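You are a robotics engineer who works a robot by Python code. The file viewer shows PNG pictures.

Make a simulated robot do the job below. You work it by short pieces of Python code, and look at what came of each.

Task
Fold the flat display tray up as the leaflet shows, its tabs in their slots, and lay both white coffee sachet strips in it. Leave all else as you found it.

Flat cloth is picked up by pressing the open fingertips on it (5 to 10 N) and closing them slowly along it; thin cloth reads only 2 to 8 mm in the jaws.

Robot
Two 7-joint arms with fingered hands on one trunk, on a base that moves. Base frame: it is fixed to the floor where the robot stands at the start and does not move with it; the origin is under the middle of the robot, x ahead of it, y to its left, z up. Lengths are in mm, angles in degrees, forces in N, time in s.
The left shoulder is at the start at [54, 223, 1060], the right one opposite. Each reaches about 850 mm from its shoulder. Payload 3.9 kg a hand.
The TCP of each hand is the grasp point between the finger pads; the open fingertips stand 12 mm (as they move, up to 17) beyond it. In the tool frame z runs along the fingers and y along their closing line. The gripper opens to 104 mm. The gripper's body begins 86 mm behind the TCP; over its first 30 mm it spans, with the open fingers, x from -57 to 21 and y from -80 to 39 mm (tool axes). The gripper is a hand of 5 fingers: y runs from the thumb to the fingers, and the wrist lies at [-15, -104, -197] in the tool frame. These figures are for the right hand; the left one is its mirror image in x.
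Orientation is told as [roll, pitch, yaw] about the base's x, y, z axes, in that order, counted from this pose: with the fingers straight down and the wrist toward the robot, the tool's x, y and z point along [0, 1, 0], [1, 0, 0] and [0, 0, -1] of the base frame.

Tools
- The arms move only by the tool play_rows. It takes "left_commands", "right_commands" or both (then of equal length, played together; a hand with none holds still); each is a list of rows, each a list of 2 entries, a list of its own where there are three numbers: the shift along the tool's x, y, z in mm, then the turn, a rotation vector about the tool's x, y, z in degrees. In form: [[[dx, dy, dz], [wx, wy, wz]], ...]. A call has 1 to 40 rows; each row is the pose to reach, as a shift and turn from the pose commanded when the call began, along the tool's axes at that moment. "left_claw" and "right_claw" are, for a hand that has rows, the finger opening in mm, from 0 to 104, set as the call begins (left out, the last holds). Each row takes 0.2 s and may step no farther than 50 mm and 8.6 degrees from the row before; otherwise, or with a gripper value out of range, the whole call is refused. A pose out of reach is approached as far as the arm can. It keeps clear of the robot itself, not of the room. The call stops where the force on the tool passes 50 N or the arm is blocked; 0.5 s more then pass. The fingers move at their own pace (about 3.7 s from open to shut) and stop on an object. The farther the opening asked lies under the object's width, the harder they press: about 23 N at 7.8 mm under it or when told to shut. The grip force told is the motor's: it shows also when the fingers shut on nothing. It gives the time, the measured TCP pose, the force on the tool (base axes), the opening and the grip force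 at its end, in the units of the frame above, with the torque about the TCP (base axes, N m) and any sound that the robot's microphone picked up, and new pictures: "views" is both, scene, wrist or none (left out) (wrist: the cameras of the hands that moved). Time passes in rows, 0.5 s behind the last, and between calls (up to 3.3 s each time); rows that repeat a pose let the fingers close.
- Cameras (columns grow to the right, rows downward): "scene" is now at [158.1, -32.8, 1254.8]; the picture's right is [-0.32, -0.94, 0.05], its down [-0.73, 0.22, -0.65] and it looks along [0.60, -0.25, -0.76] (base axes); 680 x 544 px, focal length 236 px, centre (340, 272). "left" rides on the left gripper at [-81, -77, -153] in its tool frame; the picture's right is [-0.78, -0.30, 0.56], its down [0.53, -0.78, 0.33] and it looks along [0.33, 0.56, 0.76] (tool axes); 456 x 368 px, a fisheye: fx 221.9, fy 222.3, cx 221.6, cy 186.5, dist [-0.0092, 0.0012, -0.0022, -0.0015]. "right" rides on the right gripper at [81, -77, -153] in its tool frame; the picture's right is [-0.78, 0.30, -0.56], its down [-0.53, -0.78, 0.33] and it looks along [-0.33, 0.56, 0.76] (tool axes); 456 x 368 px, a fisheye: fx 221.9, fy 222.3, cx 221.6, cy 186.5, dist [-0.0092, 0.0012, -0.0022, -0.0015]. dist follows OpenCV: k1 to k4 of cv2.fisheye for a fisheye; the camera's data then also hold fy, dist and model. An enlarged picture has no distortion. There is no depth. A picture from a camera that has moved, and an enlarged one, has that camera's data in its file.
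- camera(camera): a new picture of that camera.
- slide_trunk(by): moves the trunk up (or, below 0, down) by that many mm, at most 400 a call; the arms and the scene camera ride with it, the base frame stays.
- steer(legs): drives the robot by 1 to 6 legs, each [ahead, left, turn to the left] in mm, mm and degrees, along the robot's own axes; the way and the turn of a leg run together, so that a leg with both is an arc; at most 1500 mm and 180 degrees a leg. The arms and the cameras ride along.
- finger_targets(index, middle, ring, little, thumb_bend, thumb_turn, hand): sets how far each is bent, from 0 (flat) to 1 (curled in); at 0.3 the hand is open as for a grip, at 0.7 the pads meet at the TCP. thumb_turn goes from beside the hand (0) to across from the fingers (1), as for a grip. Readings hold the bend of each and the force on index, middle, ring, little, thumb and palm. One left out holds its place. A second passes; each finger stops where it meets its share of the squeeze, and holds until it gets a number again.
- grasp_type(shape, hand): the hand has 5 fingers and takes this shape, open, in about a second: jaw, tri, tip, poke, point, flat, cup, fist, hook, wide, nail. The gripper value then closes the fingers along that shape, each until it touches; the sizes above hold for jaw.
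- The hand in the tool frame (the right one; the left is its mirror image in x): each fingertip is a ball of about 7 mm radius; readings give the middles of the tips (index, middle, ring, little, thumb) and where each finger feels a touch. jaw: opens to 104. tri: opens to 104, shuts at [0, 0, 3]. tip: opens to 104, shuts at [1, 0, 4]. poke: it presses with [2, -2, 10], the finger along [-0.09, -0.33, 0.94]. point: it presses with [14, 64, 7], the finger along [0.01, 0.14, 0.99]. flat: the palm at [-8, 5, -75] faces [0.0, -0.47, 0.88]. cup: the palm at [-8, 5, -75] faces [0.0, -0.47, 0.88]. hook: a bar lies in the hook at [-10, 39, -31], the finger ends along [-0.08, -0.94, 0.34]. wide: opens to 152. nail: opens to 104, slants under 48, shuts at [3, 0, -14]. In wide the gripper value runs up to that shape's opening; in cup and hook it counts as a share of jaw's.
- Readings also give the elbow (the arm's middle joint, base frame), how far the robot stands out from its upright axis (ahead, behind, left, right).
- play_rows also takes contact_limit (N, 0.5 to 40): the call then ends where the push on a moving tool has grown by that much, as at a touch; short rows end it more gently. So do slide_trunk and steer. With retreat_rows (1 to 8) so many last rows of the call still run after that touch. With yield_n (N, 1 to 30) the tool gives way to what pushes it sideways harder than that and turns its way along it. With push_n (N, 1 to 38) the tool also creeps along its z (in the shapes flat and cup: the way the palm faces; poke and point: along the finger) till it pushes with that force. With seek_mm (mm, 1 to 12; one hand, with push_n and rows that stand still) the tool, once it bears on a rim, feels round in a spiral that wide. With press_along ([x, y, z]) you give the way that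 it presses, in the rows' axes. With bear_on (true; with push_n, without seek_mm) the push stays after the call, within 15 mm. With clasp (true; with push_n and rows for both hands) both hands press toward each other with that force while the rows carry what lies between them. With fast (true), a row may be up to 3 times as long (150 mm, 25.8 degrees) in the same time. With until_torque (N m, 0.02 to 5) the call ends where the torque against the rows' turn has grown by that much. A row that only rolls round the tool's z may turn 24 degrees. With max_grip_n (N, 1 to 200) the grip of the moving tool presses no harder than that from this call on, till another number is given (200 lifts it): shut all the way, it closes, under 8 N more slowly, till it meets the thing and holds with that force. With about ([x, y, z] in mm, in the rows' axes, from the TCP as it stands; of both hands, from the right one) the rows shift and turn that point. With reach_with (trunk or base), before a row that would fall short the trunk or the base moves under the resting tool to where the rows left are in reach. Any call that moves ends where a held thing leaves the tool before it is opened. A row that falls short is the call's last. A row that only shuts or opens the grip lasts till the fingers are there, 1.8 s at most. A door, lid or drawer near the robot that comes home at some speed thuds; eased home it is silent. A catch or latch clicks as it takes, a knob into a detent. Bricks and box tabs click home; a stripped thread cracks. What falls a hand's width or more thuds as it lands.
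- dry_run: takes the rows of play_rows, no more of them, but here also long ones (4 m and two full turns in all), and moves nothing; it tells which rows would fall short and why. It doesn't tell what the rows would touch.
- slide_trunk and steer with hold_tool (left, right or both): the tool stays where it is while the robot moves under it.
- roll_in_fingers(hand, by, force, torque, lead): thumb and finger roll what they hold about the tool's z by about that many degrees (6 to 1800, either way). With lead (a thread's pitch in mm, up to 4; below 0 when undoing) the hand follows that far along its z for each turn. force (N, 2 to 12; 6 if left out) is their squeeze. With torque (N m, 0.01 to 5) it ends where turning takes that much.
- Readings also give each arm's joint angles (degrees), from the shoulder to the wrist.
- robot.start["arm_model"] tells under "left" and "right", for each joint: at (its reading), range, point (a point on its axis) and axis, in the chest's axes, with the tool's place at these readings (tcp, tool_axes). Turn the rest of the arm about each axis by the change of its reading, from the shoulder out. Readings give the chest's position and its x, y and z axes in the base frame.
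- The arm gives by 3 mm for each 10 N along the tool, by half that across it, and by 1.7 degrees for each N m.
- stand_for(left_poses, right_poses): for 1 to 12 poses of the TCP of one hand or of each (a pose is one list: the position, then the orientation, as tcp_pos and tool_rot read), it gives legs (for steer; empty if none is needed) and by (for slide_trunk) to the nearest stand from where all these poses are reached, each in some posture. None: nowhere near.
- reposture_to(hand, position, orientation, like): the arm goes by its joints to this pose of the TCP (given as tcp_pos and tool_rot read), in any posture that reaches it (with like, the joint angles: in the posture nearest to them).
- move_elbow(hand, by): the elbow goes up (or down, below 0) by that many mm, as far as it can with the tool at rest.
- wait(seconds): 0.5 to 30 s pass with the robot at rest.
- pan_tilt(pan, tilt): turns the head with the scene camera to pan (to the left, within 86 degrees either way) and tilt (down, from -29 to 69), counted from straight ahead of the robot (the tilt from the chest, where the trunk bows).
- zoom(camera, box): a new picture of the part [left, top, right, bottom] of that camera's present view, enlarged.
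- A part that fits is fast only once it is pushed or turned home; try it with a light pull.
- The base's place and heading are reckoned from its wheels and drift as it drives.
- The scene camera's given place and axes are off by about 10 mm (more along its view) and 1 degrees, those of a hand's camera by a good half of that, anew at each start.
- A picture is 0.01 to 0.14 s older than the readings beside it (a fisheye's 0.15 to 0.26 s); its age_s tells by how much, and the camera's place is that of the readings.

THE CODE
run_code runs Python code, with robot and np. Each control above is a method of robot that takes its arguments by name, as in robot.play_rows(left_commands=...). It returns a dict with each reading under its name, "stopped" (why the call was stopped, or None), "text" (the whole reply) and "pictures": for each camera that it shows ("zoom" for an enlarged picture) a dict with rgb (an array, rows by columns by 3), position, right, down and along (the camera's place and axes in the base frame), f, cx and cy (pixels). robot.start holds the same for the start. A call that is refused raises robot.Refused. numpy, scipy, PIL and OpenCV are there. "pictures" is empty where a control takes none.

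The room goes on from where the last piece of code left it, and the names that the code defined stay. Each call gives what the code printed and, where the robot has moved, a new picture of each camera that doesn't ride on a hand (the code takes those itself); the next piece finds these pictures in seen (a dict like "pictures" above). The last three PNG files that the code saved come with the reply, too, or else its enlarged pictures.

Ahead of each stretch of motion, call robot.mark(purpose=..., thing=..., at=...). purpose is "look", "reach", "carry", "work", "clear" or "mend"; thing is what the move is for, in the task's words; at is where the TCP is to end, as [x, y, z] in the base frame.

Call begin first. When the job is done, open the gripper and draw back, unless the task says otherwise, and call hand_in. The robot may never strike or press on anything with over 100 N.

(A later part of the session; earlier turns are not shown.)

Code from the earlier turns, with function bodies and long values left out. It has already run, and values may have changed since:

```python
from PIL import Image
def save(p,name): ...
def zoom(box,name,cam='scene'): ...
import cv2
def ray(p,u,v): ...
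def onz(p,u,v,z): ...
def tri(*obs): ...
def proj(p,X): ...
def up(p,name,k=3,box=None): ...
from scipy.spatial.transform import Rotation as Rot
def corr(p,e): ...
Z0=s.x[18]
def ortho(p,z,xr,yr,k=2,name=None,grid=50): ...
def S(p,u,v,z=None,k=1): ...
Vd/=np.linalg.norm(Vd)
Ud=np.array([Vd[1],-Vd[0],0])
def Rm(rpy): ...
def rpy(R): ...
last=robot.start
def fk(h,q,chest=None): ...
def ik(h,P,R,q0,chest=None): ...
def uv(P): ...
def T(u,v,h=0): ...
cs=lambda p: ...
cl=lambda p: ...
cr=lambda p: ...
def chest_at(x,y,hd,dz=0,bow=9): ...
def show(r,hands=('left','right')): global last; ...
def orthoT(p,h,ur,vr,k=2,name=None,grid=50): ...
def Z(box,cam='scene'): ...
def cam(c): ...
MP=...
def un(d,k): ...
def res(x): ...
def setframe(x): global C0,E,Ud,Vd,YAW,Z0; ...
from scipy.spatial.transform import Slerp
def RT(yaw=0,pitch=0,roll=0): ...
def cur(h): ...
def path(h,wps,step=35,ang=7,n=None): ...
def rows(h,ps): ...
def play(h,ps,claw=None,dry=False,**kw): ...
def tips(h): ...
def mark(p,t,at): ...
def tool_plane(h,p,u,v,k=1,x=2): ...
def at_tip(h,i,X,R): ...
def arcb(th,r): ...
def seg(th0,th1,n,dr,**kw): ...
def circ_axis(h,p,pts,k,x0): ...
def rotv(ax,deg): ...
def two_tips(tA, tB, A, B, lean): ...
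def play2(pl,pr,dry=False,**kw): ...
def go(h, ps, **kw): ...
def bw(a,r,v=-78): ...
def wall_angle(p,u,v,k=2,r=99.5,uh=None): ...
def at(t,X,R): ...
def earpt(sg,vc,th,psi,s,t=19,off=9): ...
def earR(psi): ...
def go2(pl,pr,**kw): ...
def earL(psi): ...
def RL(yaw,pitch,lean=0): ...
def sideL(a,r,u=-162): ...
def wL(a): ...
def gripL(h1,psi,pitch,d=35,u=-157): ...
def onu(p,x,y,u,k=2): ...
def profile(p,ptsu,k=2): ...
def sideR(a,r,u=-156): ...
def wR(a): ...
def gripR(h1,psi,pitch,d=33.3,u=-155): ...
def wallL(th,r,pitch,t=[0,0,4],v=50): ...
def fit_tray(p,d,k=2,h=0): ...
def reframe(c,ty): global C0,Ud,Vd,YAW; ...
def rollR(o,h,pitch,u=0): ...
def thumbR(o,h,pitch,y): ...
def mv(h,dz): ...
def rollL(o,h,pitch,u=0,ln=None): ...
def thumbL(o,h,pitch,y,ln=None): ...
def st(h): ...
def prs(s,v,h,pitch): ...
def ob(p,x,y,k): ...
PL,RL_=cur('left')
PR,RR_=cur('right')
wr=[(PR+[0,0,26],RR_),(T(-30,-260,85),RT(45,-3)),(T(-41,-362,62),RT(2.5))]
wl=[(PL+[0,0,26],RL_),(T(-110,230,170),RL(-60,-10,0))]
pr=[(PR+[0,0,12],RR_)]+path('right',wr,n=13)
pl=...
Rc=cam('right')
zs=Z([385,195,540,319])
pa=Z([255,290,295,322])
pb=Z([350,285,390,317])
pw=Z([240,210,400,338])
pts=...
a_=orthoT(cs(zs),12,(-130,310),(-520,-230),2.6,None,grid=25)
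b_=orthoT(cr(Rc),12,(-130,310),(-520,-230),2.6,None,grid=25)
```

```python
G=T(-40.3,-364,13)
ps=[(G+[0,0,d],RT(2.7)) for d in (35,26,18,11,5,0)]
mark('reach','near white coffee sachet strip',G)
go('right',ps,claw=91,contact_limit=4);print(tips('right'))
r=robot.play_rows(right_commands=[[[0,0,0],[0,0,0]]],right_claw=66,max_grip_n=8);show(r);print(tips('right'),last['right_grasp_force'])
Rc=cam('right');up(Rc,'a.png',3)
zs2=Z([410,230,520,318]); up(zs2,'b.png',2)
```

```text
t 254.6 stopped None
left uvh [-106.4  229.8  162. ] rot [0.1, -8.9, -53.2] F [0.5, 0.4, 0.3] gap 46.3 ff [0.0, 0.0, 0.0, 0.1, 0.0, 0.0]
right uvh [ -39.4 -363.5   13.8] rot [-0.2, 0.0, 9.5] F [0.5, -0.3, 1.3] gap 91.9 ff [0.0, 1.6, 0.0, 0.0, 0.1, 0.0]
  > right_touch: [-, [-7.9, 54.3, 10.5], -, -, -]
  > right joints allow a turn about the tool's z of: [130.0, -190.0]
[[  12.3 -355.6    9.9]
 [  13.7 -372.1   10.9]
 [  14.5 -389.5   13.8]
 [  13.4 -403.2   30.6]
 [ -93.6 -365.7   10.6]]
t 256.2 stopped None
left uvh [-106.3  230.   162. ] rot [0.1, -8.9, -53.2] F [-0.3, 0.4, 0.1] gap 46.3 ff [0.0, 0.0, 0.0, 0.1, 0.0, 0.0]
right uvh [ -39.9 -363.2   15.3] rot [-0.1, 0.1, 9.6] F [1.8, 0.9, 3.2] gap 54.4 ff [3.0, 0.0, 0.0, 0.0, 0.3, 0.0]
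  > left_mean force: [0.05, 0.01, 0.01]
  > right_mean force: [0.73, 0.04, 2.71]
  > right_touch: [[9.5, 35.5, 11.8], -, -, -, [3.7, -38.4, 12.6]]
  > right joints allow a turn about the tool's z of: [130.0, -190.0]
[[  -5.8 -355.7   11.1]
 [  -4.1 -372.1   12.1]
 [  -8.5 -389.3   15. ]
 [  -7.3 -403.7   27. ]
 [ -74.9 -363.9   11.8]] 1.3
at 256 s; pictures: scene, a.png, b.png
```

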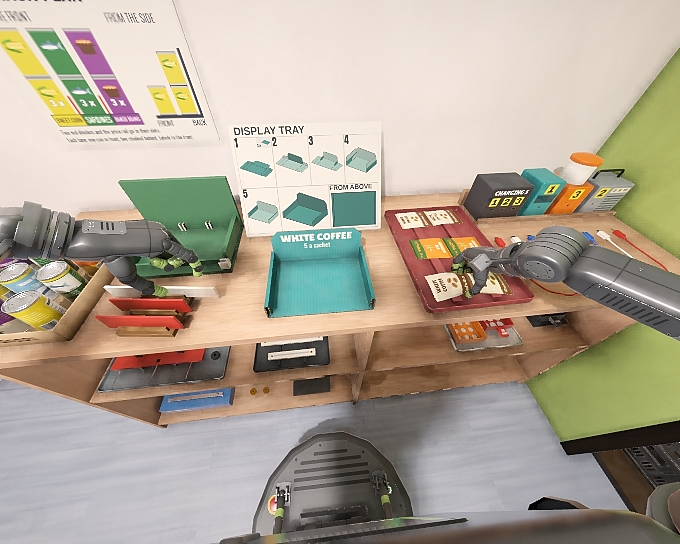

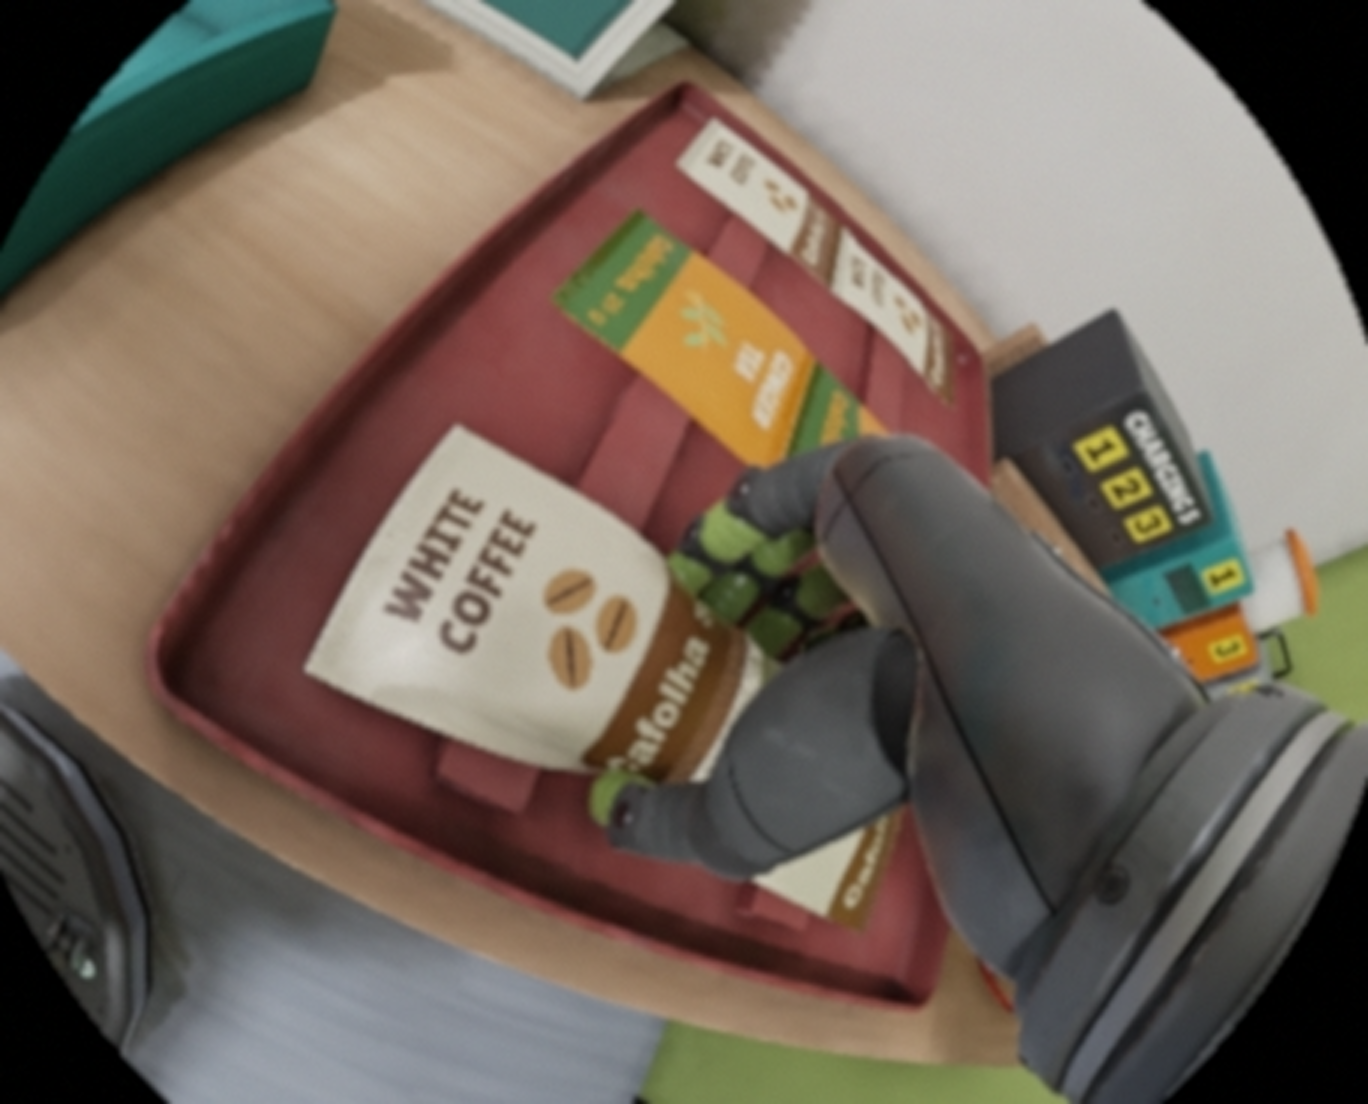

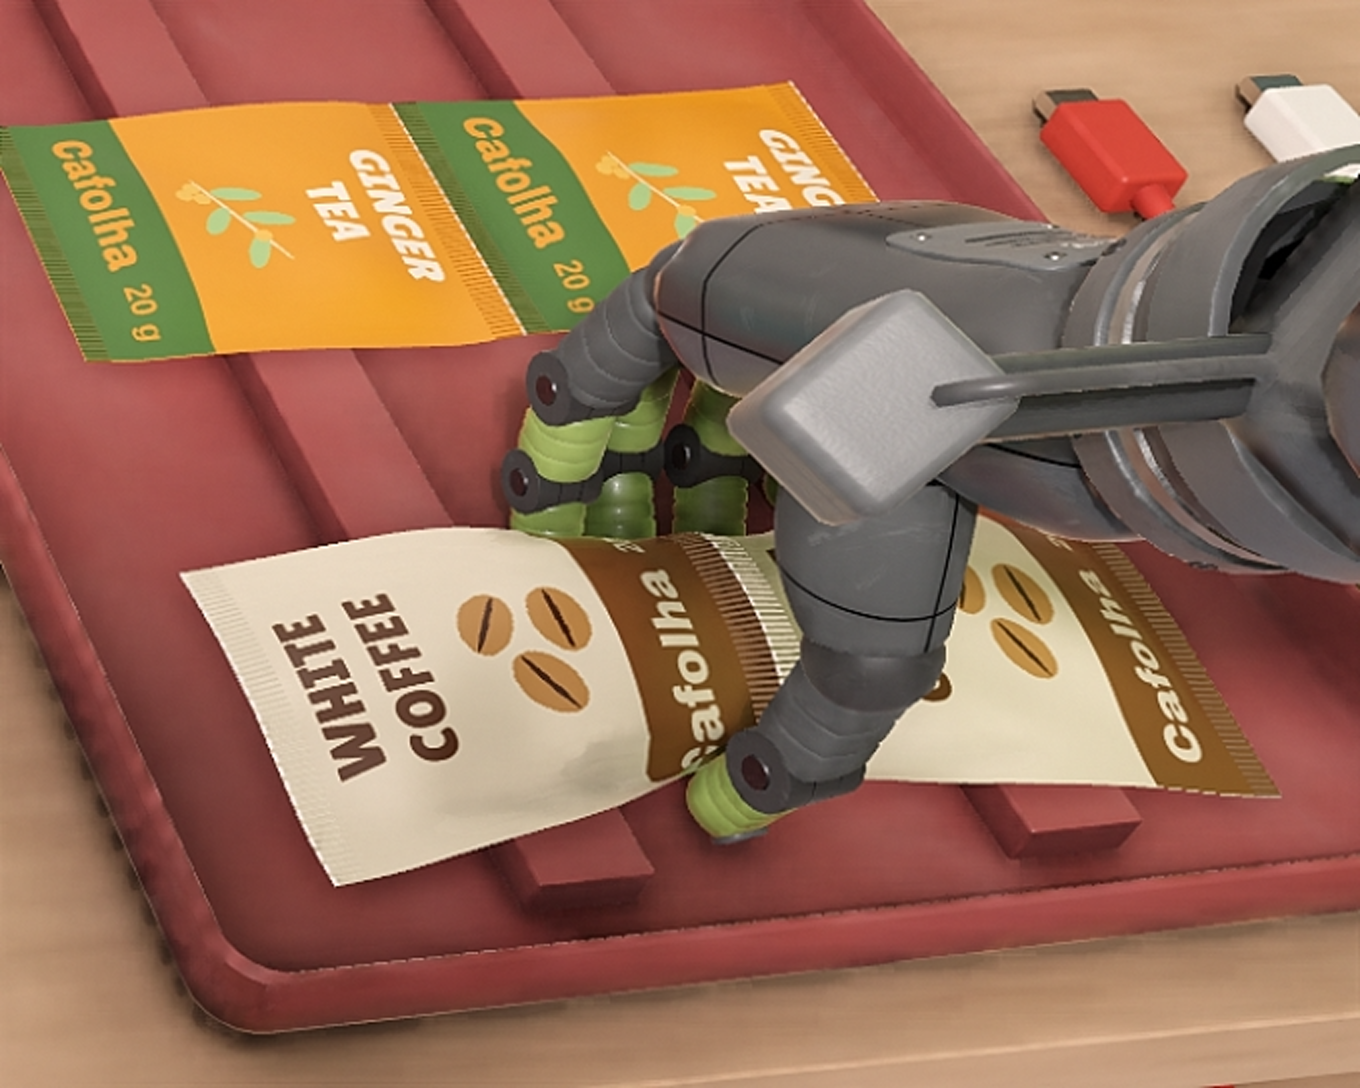

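```python
P,R=cur('right')
ps=[(P+[0,0,d],None) for d in (4,10,18,28,39,50)]
mark('carry','near white coffee sachet strip',ps[-1][0])
r=play('right',ps);print(tips('right'),last['right_grasp_force'])
Rc=cam('right');up(Rc,'a.png',3)
zs2=Z([410,230,520,318]); up(zs2,'b.png',2); Lc=cam('left');up(Lc,'c.png',3)
```

```text
t 258.0 stopped None
left uvh [-106.3  229.9  162. ] rot [0.1, -8.9, -53.2] F [-0.8, -0.2, 0.0] gap 46.3 ff [0.1, 0.0, 0.0, 0.1, 0.0, 0.1]
right uvh [ -40.5 -363.9   63.4] rot [-0.1, 0.2, 9.6] F [-0.5, 0.0, 0.3] gap 51.1 ff [0.0, 0.0, 0.0, 0.1, 0.0, 0.1]
  > right joints allow a turn about the tool's z of: [140.0, -190.0]
[[  -9.8 -356.5   59.3]
 [  -6.6 -374.4   61. ]
 [ -13.1 -389.9   63.1]
 [ -10.5 -405.    75.9]
 [ -75.5 -364.7   59.9]] 1.0
at 258 s; pictures: scene, a.png, b.png, c.png
```

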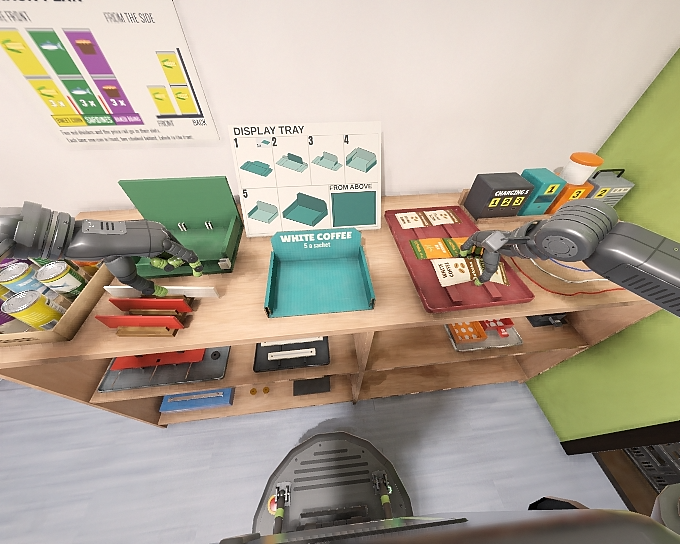

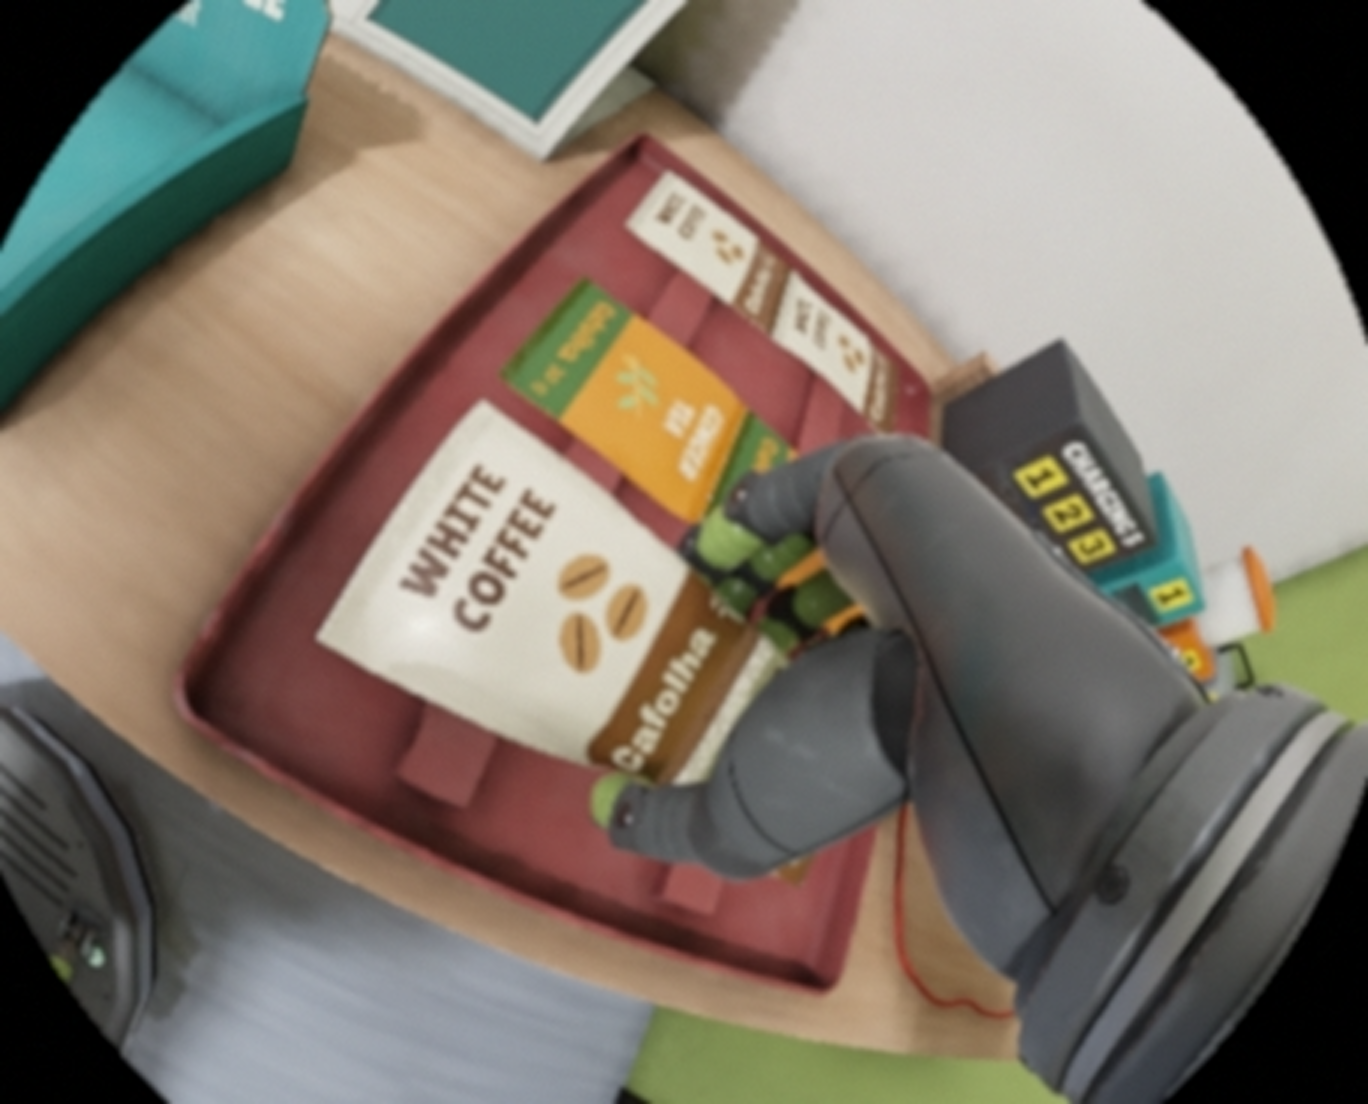

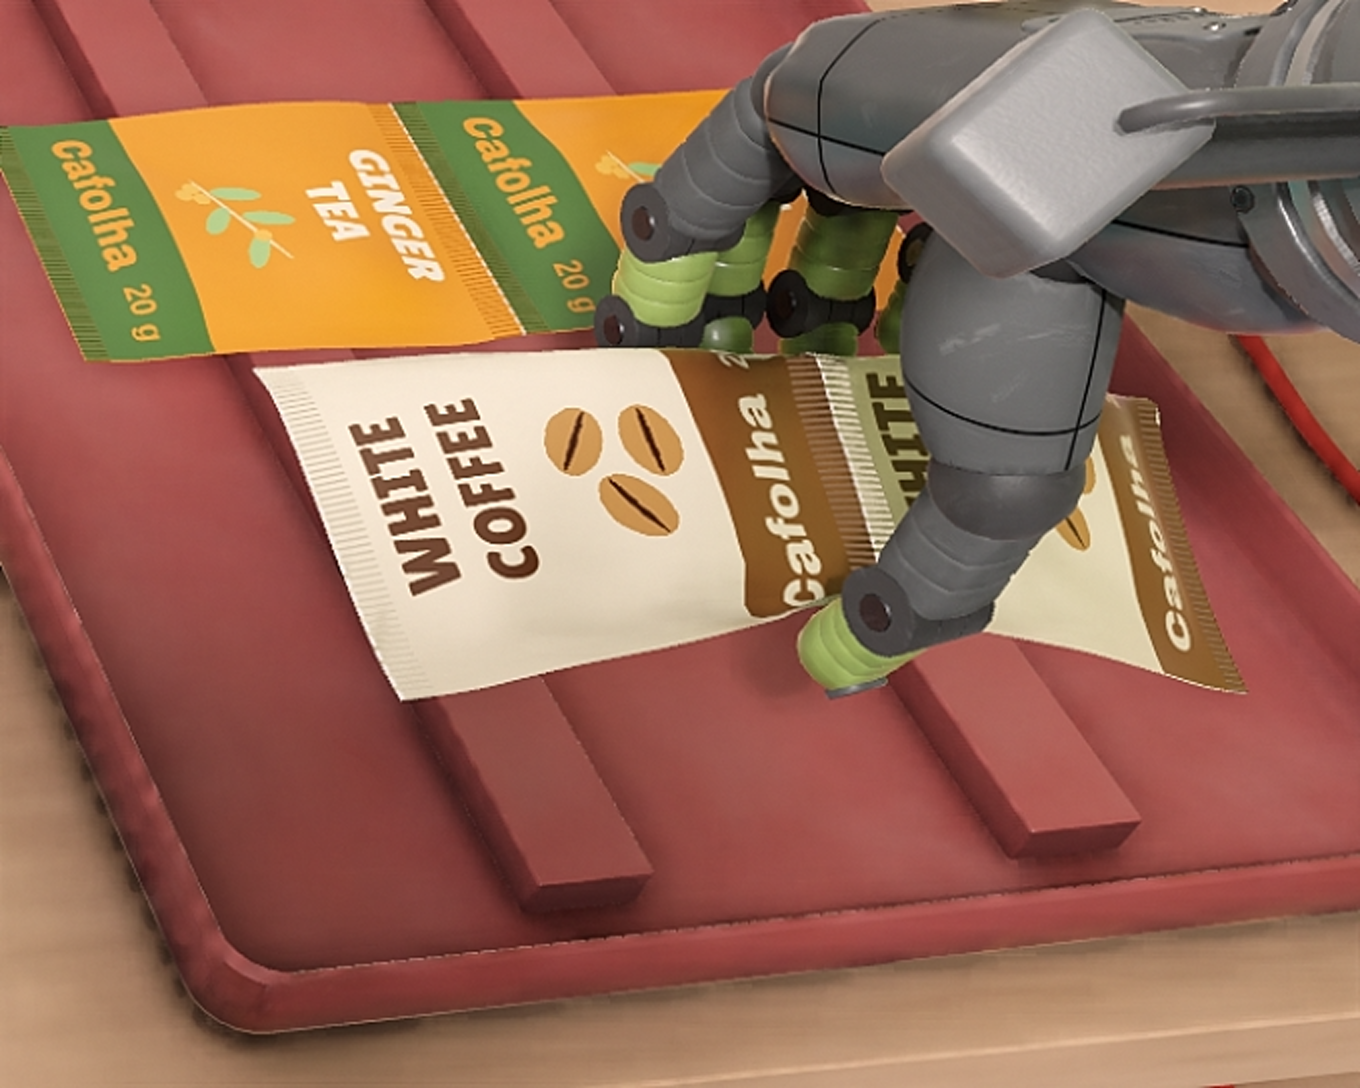

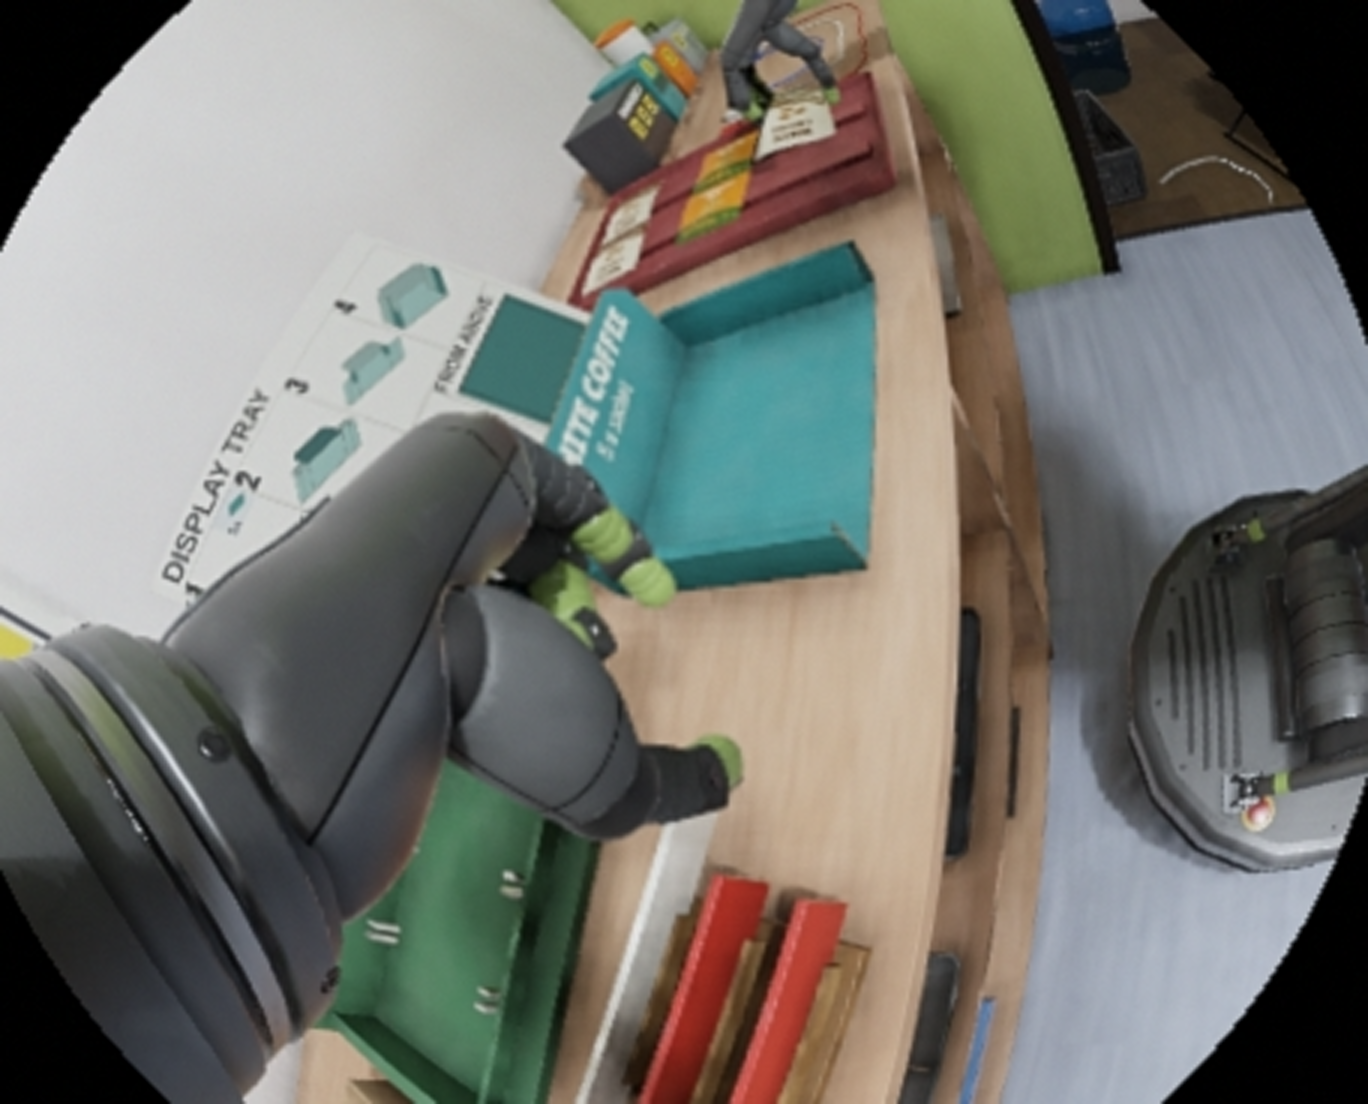

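```python
P,R=cur('right')
for n,(a,c_) in {'BL':((252,368),(482,399)),'FL':((401,700),(316,635)),'FR':((1247,692),(802,884))}.items():
    X,e_=tri(ob(cs(zs2),*a,2),ob(cr(Rc),*c_,3));print(n,uv(X),e_,R.T@(X-P))
print([uv(S(zs2,1157,400,z=Z0+h,k=2)) for h in (40,50,60)])
pw=Z([240,210,400,338])
print(robot.camera(camera='scene').get('right_finger_gap'))
MP.update({'HL':(-89.7,120.1),'HR':(-89.7,-120.1)})
up(pw,'a.png',2)
```

```text
BL [  -3.8 -274.9   67.7] [1.2, 1.2] [87.1 40.8 -4.6]
FL [ -82.4 -275.7   60.6] [1.3, 1.3] [ 90.1 -37.7   2.8]
FR [ -62.3 -483.6   11.7] [0.3, 0.3] [-118.4  -27.3   52.1]
[array([  -6.2, -480.8,   40. ]), array([ -14.8, -470. ,   50. ]), array([ -23.5, -459.1,   60. ])]
None
at 258 s; pictures: a.png
```

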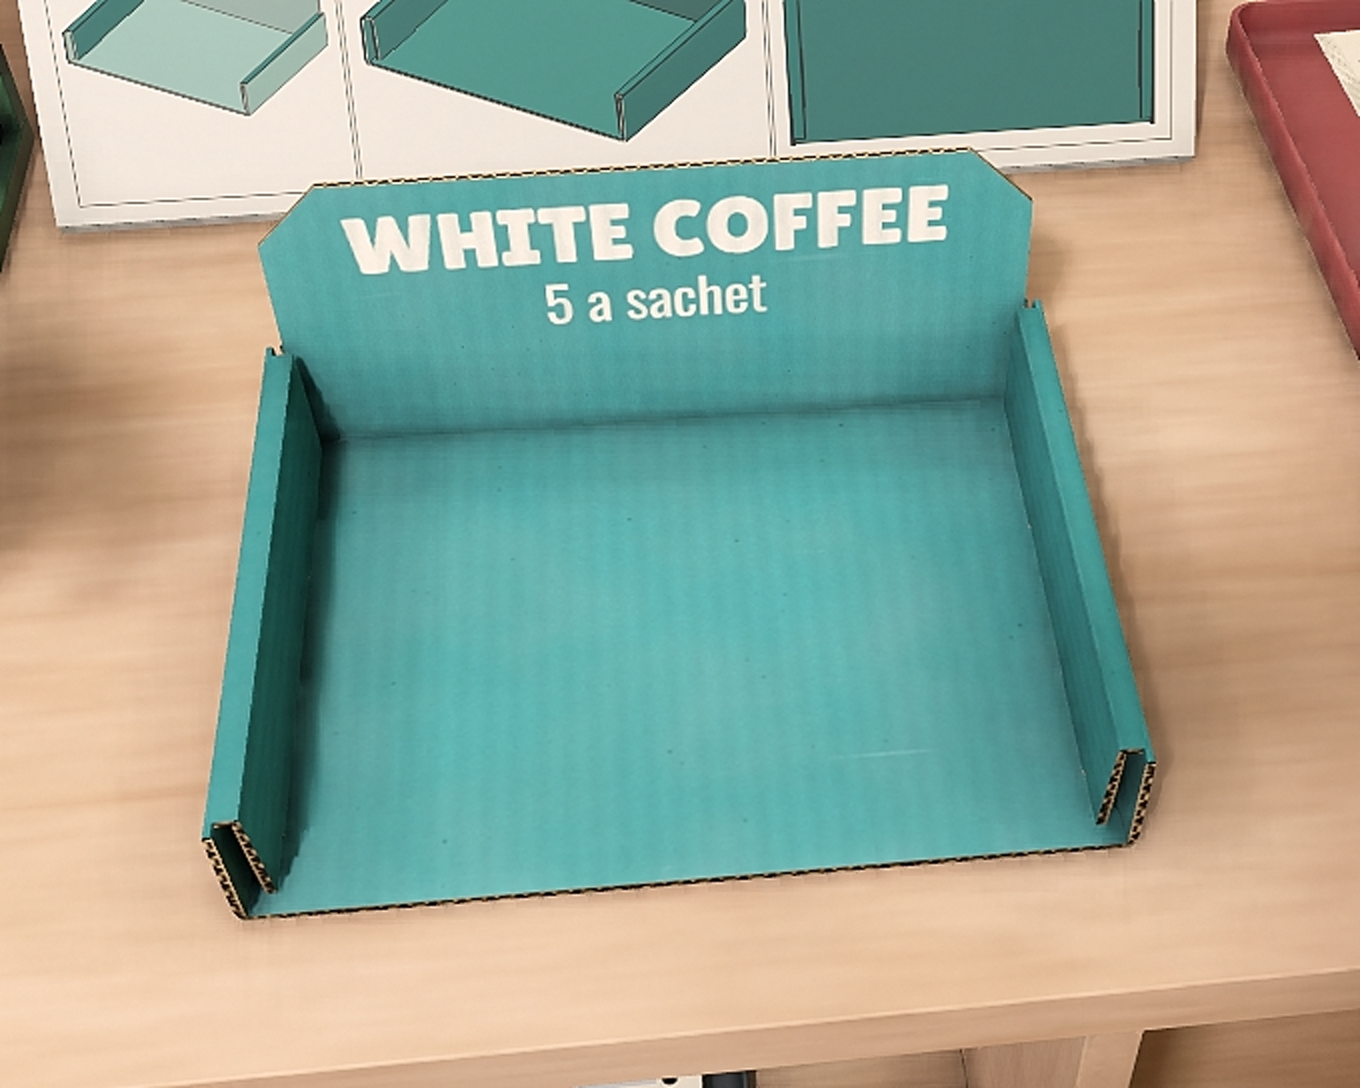

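```python
MP.update({'IL':(88,112.5),'IR':(88,-112.5)})
c,ty=fit_tray(pw,{'HL':(251,914),'HR':(1129,842),'IL':(322,439),'IR':(1004,398)})
FAR0=(T(0,0,0).copy(),Ud.copy(),Vd.copy(),YAW)   # frame in which the strips were measured
reframe(c,ty)
from scipy.interpolate import PchipInterpolator
def flow(h,wps,n,ease=(1,1)):
    P0,R0_=cur(h);Ps=np.array([P0]+[w[0] for w in wps]);Rs=[R0_]
    for w in wps: Rs.append(Rs[-1] if w[1] is None else w[1])
    s_=np.r_[0,np.cumsum(np.linalg.norm(np.diff(Ps,axis=0),axis=1))];f=PchipInterpolator(s_,Ps);sl=Slerp(s_,Rot.from_matrix(np.array(Rs)))
    w=np.ones(n)
    if ease[0]: w[:3]=(.3,.6,.85)
    if ease[1]: w[-3:]=(.85,.6,.3)
    ts=np.minimum(np.cumsum(w)/w.sum()*s_[-1],s_[-1]);return [(f(t),sl(t).as_matrix()) for t in ts]
ps=flow('right',[(T(-34,-335,108),None),(T(-5,-190,128),RT(1,-3)),(T(22,-20,122),RT(0,-6)),(T(26,8,85),RT(0,-7))],19)
mark('carry','near white coffee sachet strip',T(28,14,16))
r=play('right',ps);print(tips('right'))
Rc=cam('right');up(Rc,'a.png',3)
pw=Z([240,210,400,338]); up(pw,'b.png',2); Lc=cam('left');up(Lc,'c.png',3)
```

```text
centre [ 0.1 -1.8] yaw -0.02 res [[-0.2, 0.1], [-0.2, 0.5], [-0.4, -1.0], [0.7, 0.3]]
t 263.0 stopped None
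left uvh [-106.3  232.8  161. ] rot [0.0, -8.9, -53.2] F [-0.2, 0.5, -1.4] gap 46.3 ff [0.0, 0.0, 0.0, 0.0, 0.1, 0.1]
right uvh [27.7  8.5 84.3] rot [-0.1, -6.9, 6.8] F [0.4, -0.4, -0.5] gap 49.7 ff [0.1, 0.0, 0.0, 0.1, 0.0, 0.1]
  > right joints allow a turn about the tool's z of: [120.0, -210.0]
[[ 57.9  14.3  84.2]
 [ 59.5  -3.   85. ]
 [ 53.6 -18.9  87.2]
 [ 53.9 -34.1 100.2]
 [ -6.6   9.4  76.5]]
at 263 s; pictures: scene, a.png, b.png, c.png
```

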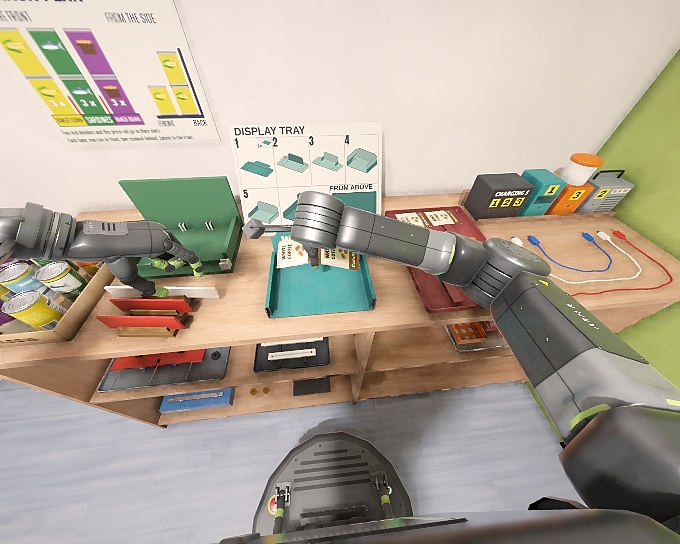

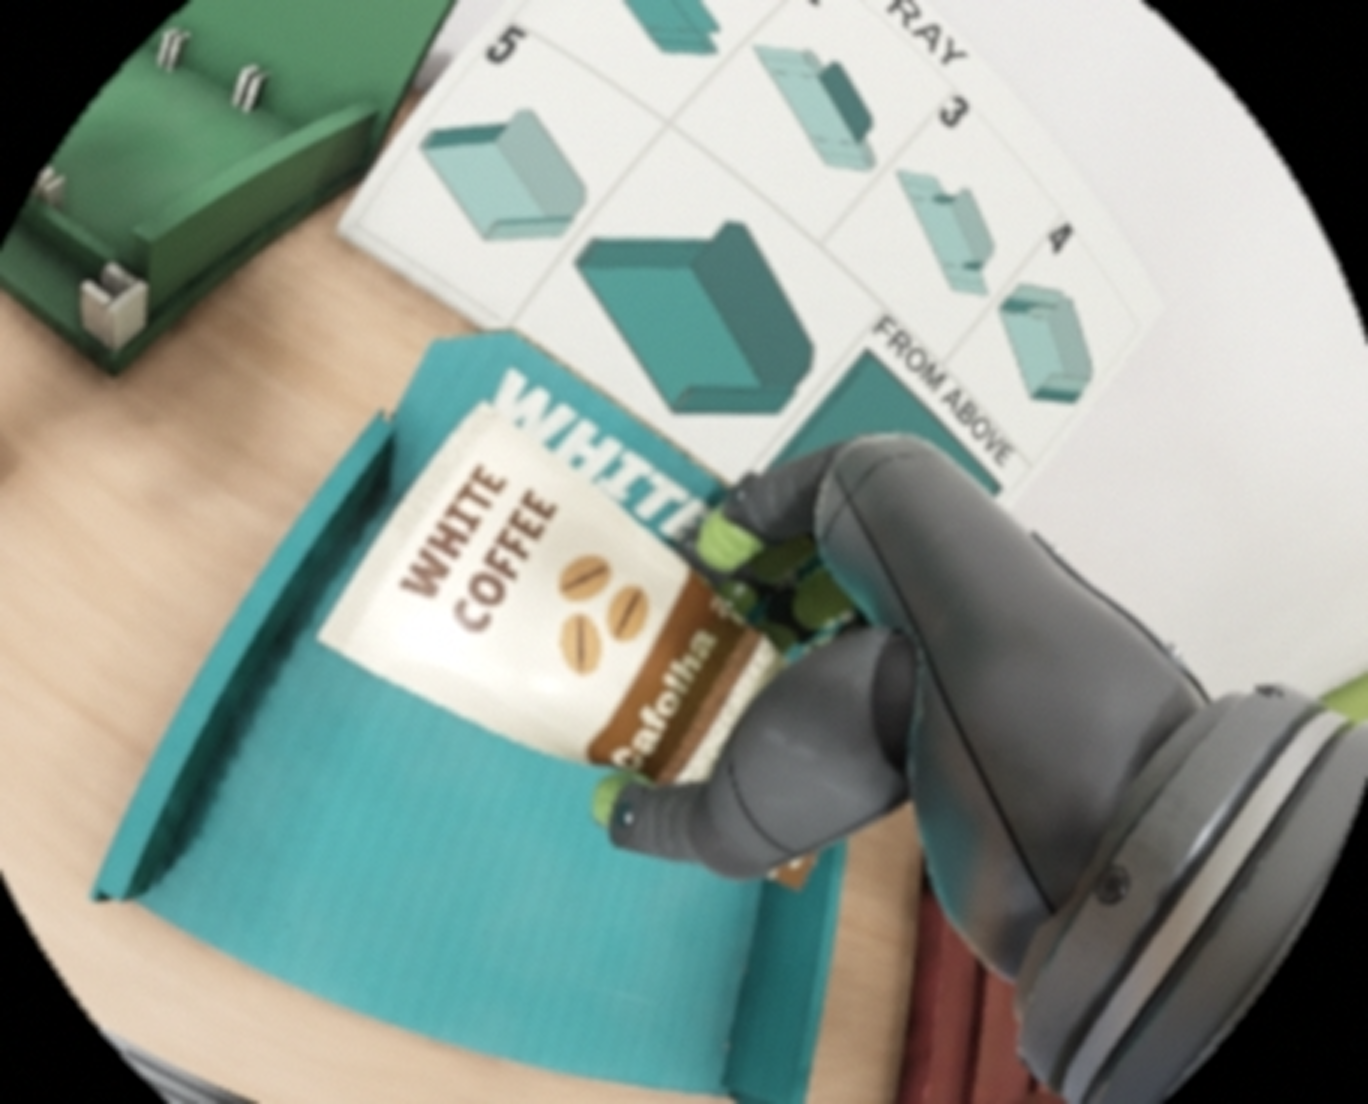

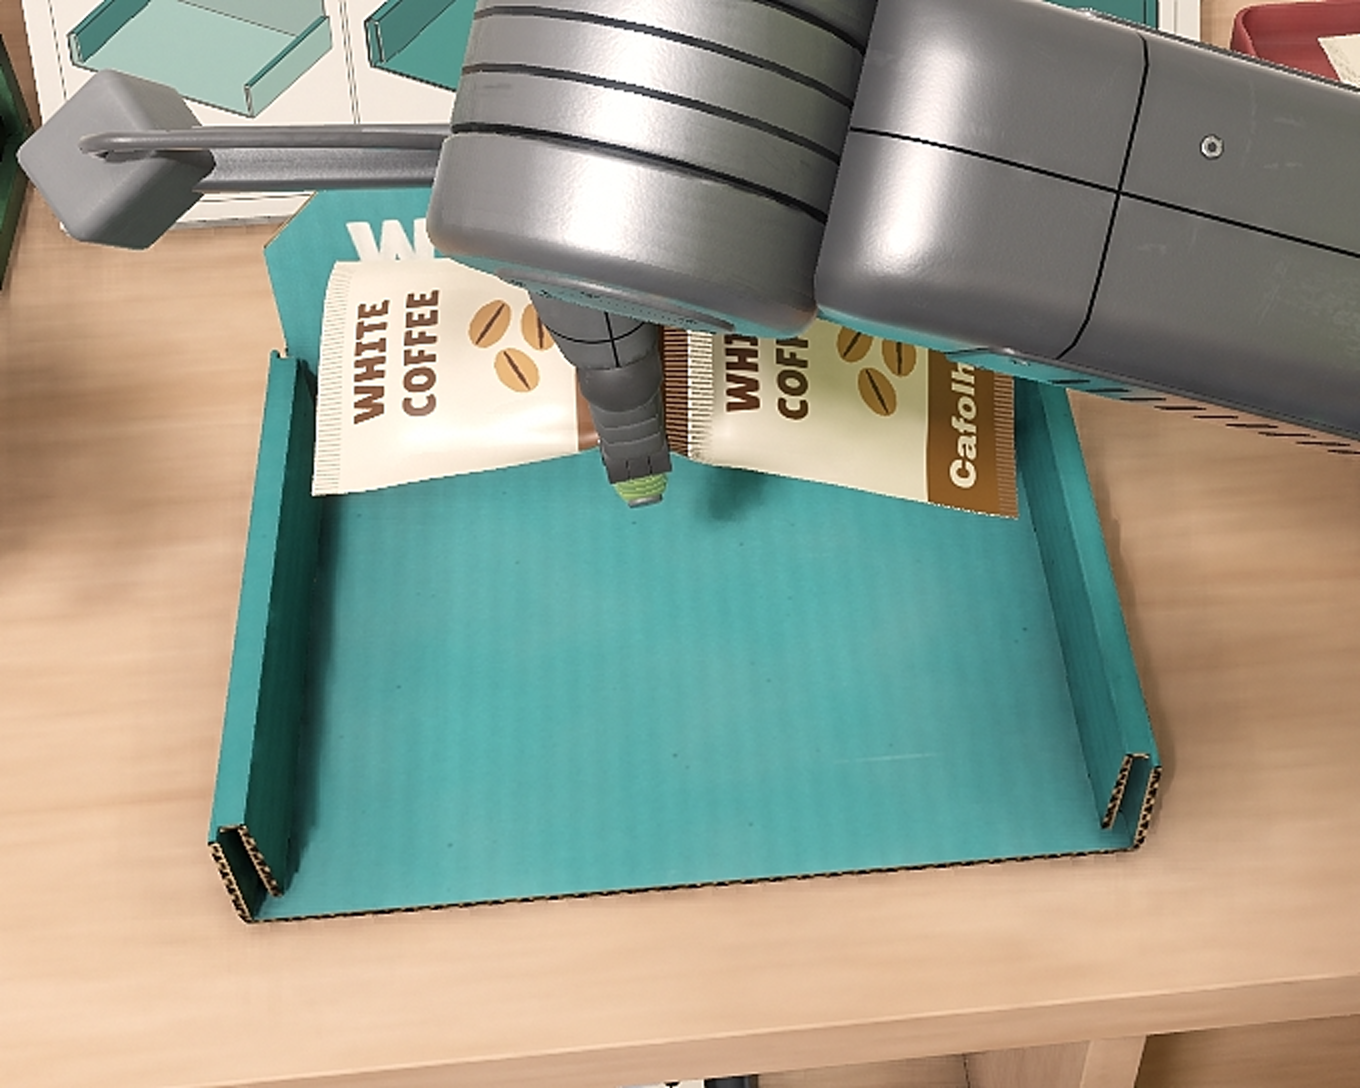

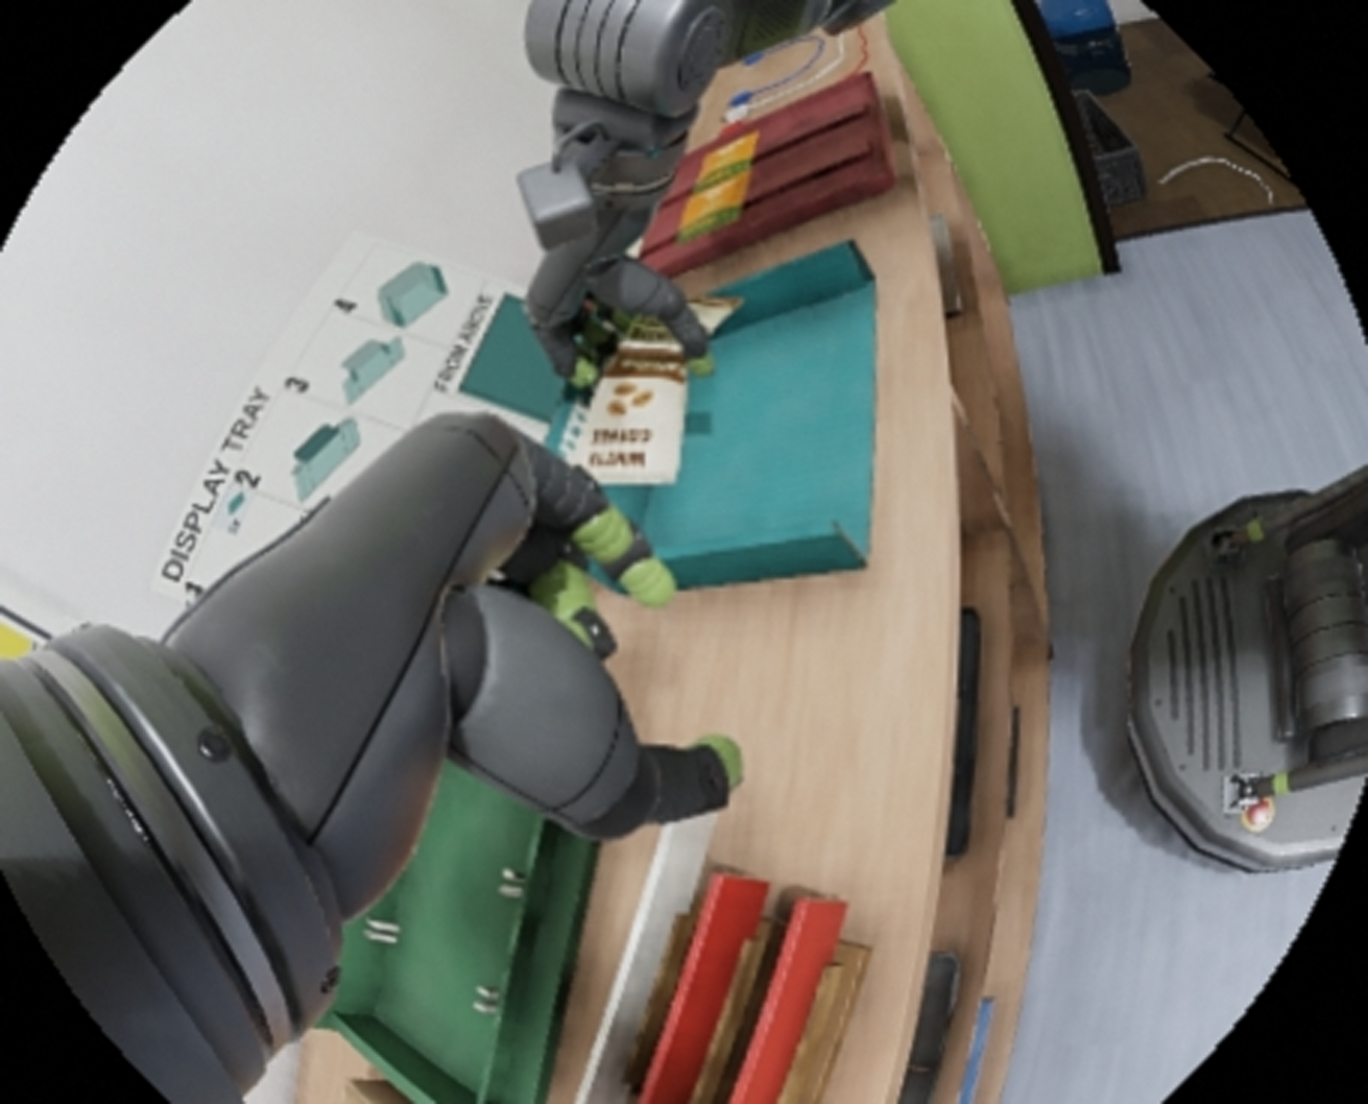

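```python
XL=uv(tri(ob(cs(pw),312,496,2),ob(cr(Rc),317,637,3),ob(cl(Lc),678,483,3))[0]);XR=uv(tri(ob(cs(pw),1017,518,2),ob(cr(Rc),802,890,3),ob(cl(Lc),746,299,3))[0]);print(XL,XR)
assert XR[1]>-112 and XL[1]<102
ps=flow('right',[(T(28,13,60),RT(0,-7)),(T(28,14,16.5),RT(0,-7))],6,ease=(0,1))
mark('carry','near white coffee sachet strip',ps[-1][0])
r=play('right',ps);print(tips('right'))
pw=Z([240,210,400,338]); up(pw,'a.png',2);Lc=cam('left');up(Lc,'c.png',3)
P,R=cur('right')
ps=[(P+(-4*Ud+np.array([0,0,7.5]))*t,RT(0,-7-6*t)) for t in np.linspace(0,1,8)[1:]]
mark('clear','near white coffee sachet strip',ps[-1][0])
r=go('right',ps,claw=88);print(tips('right'))
pw=Z([240,210,400,338]); up(pw,'b.png',2); Lc=cam('left');Rc=cam('right');up({'rgb':np.hstack([Lc['rgb'],Rc['rgb']])},'c.png',1.9)
```

```text
[-10.3  97.7  79.3] [ -0.3 -98.9  40. ]
t 264.8 stopped None
left uvh [-106.4  232.8  161.1] rot [0.0, -8.9, -53.2] F [0.2, -0.6, 0.2] gap 46.3 ff [0.0, 0.0, 0.0, 0.0, 0.0, 0.1]
right uvh [27.6 13.3 17.2] rot [-0.1, -6.9, 6.8] F [-0.5, 0.9, 2.2] gap 49.7 ff [0.0, 0.0, 0.0, 0.0, 2.8, 0.0]
  > right_touch: [-, -, -, -, [2.8, -38.8, 12.0]]
  > right joints allow a turn about the tool's z of: [120.0, -210.0]
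[[ 57.7  19.2  17.1]
 [ 59.3   1.9  17.9]
 [ 53.7 -15.1  19.3]
 [ 53.8 -29.2  33.1]
 [ -6.7  14.3   9.4]]
t 266.9 stopped None
left uvh [-106.2  232.9  161. ] rot [0.0, -8.9, -53.2] F [-0.2, 0.8, -0.4] gap 46.3 ff [0.0, 0.0, 0.1, 0.0, 0.0, 0.0]
right uvh [22.8 14.3 24.3] rot [-0.1, -13.0, 7.1] F [0.4, 0.3, 0.2] gap 89.3 ff [0.0, 0.0, 0.1, 0.0, 0.2, 0.0]
  > right joints allow a turn about the tool's z of: [100.0, -230.0]
[[ 73.3  20.2  31.8]
 [ 73.4   3.6  31.7]
 [ 73.7 -13.7  36.1]
 [ 69.6 -28.6  51.9]
 [-25.7  13.8   8.6]]
at 267 s; pictures: scene, a.png, b.png, c.png
```

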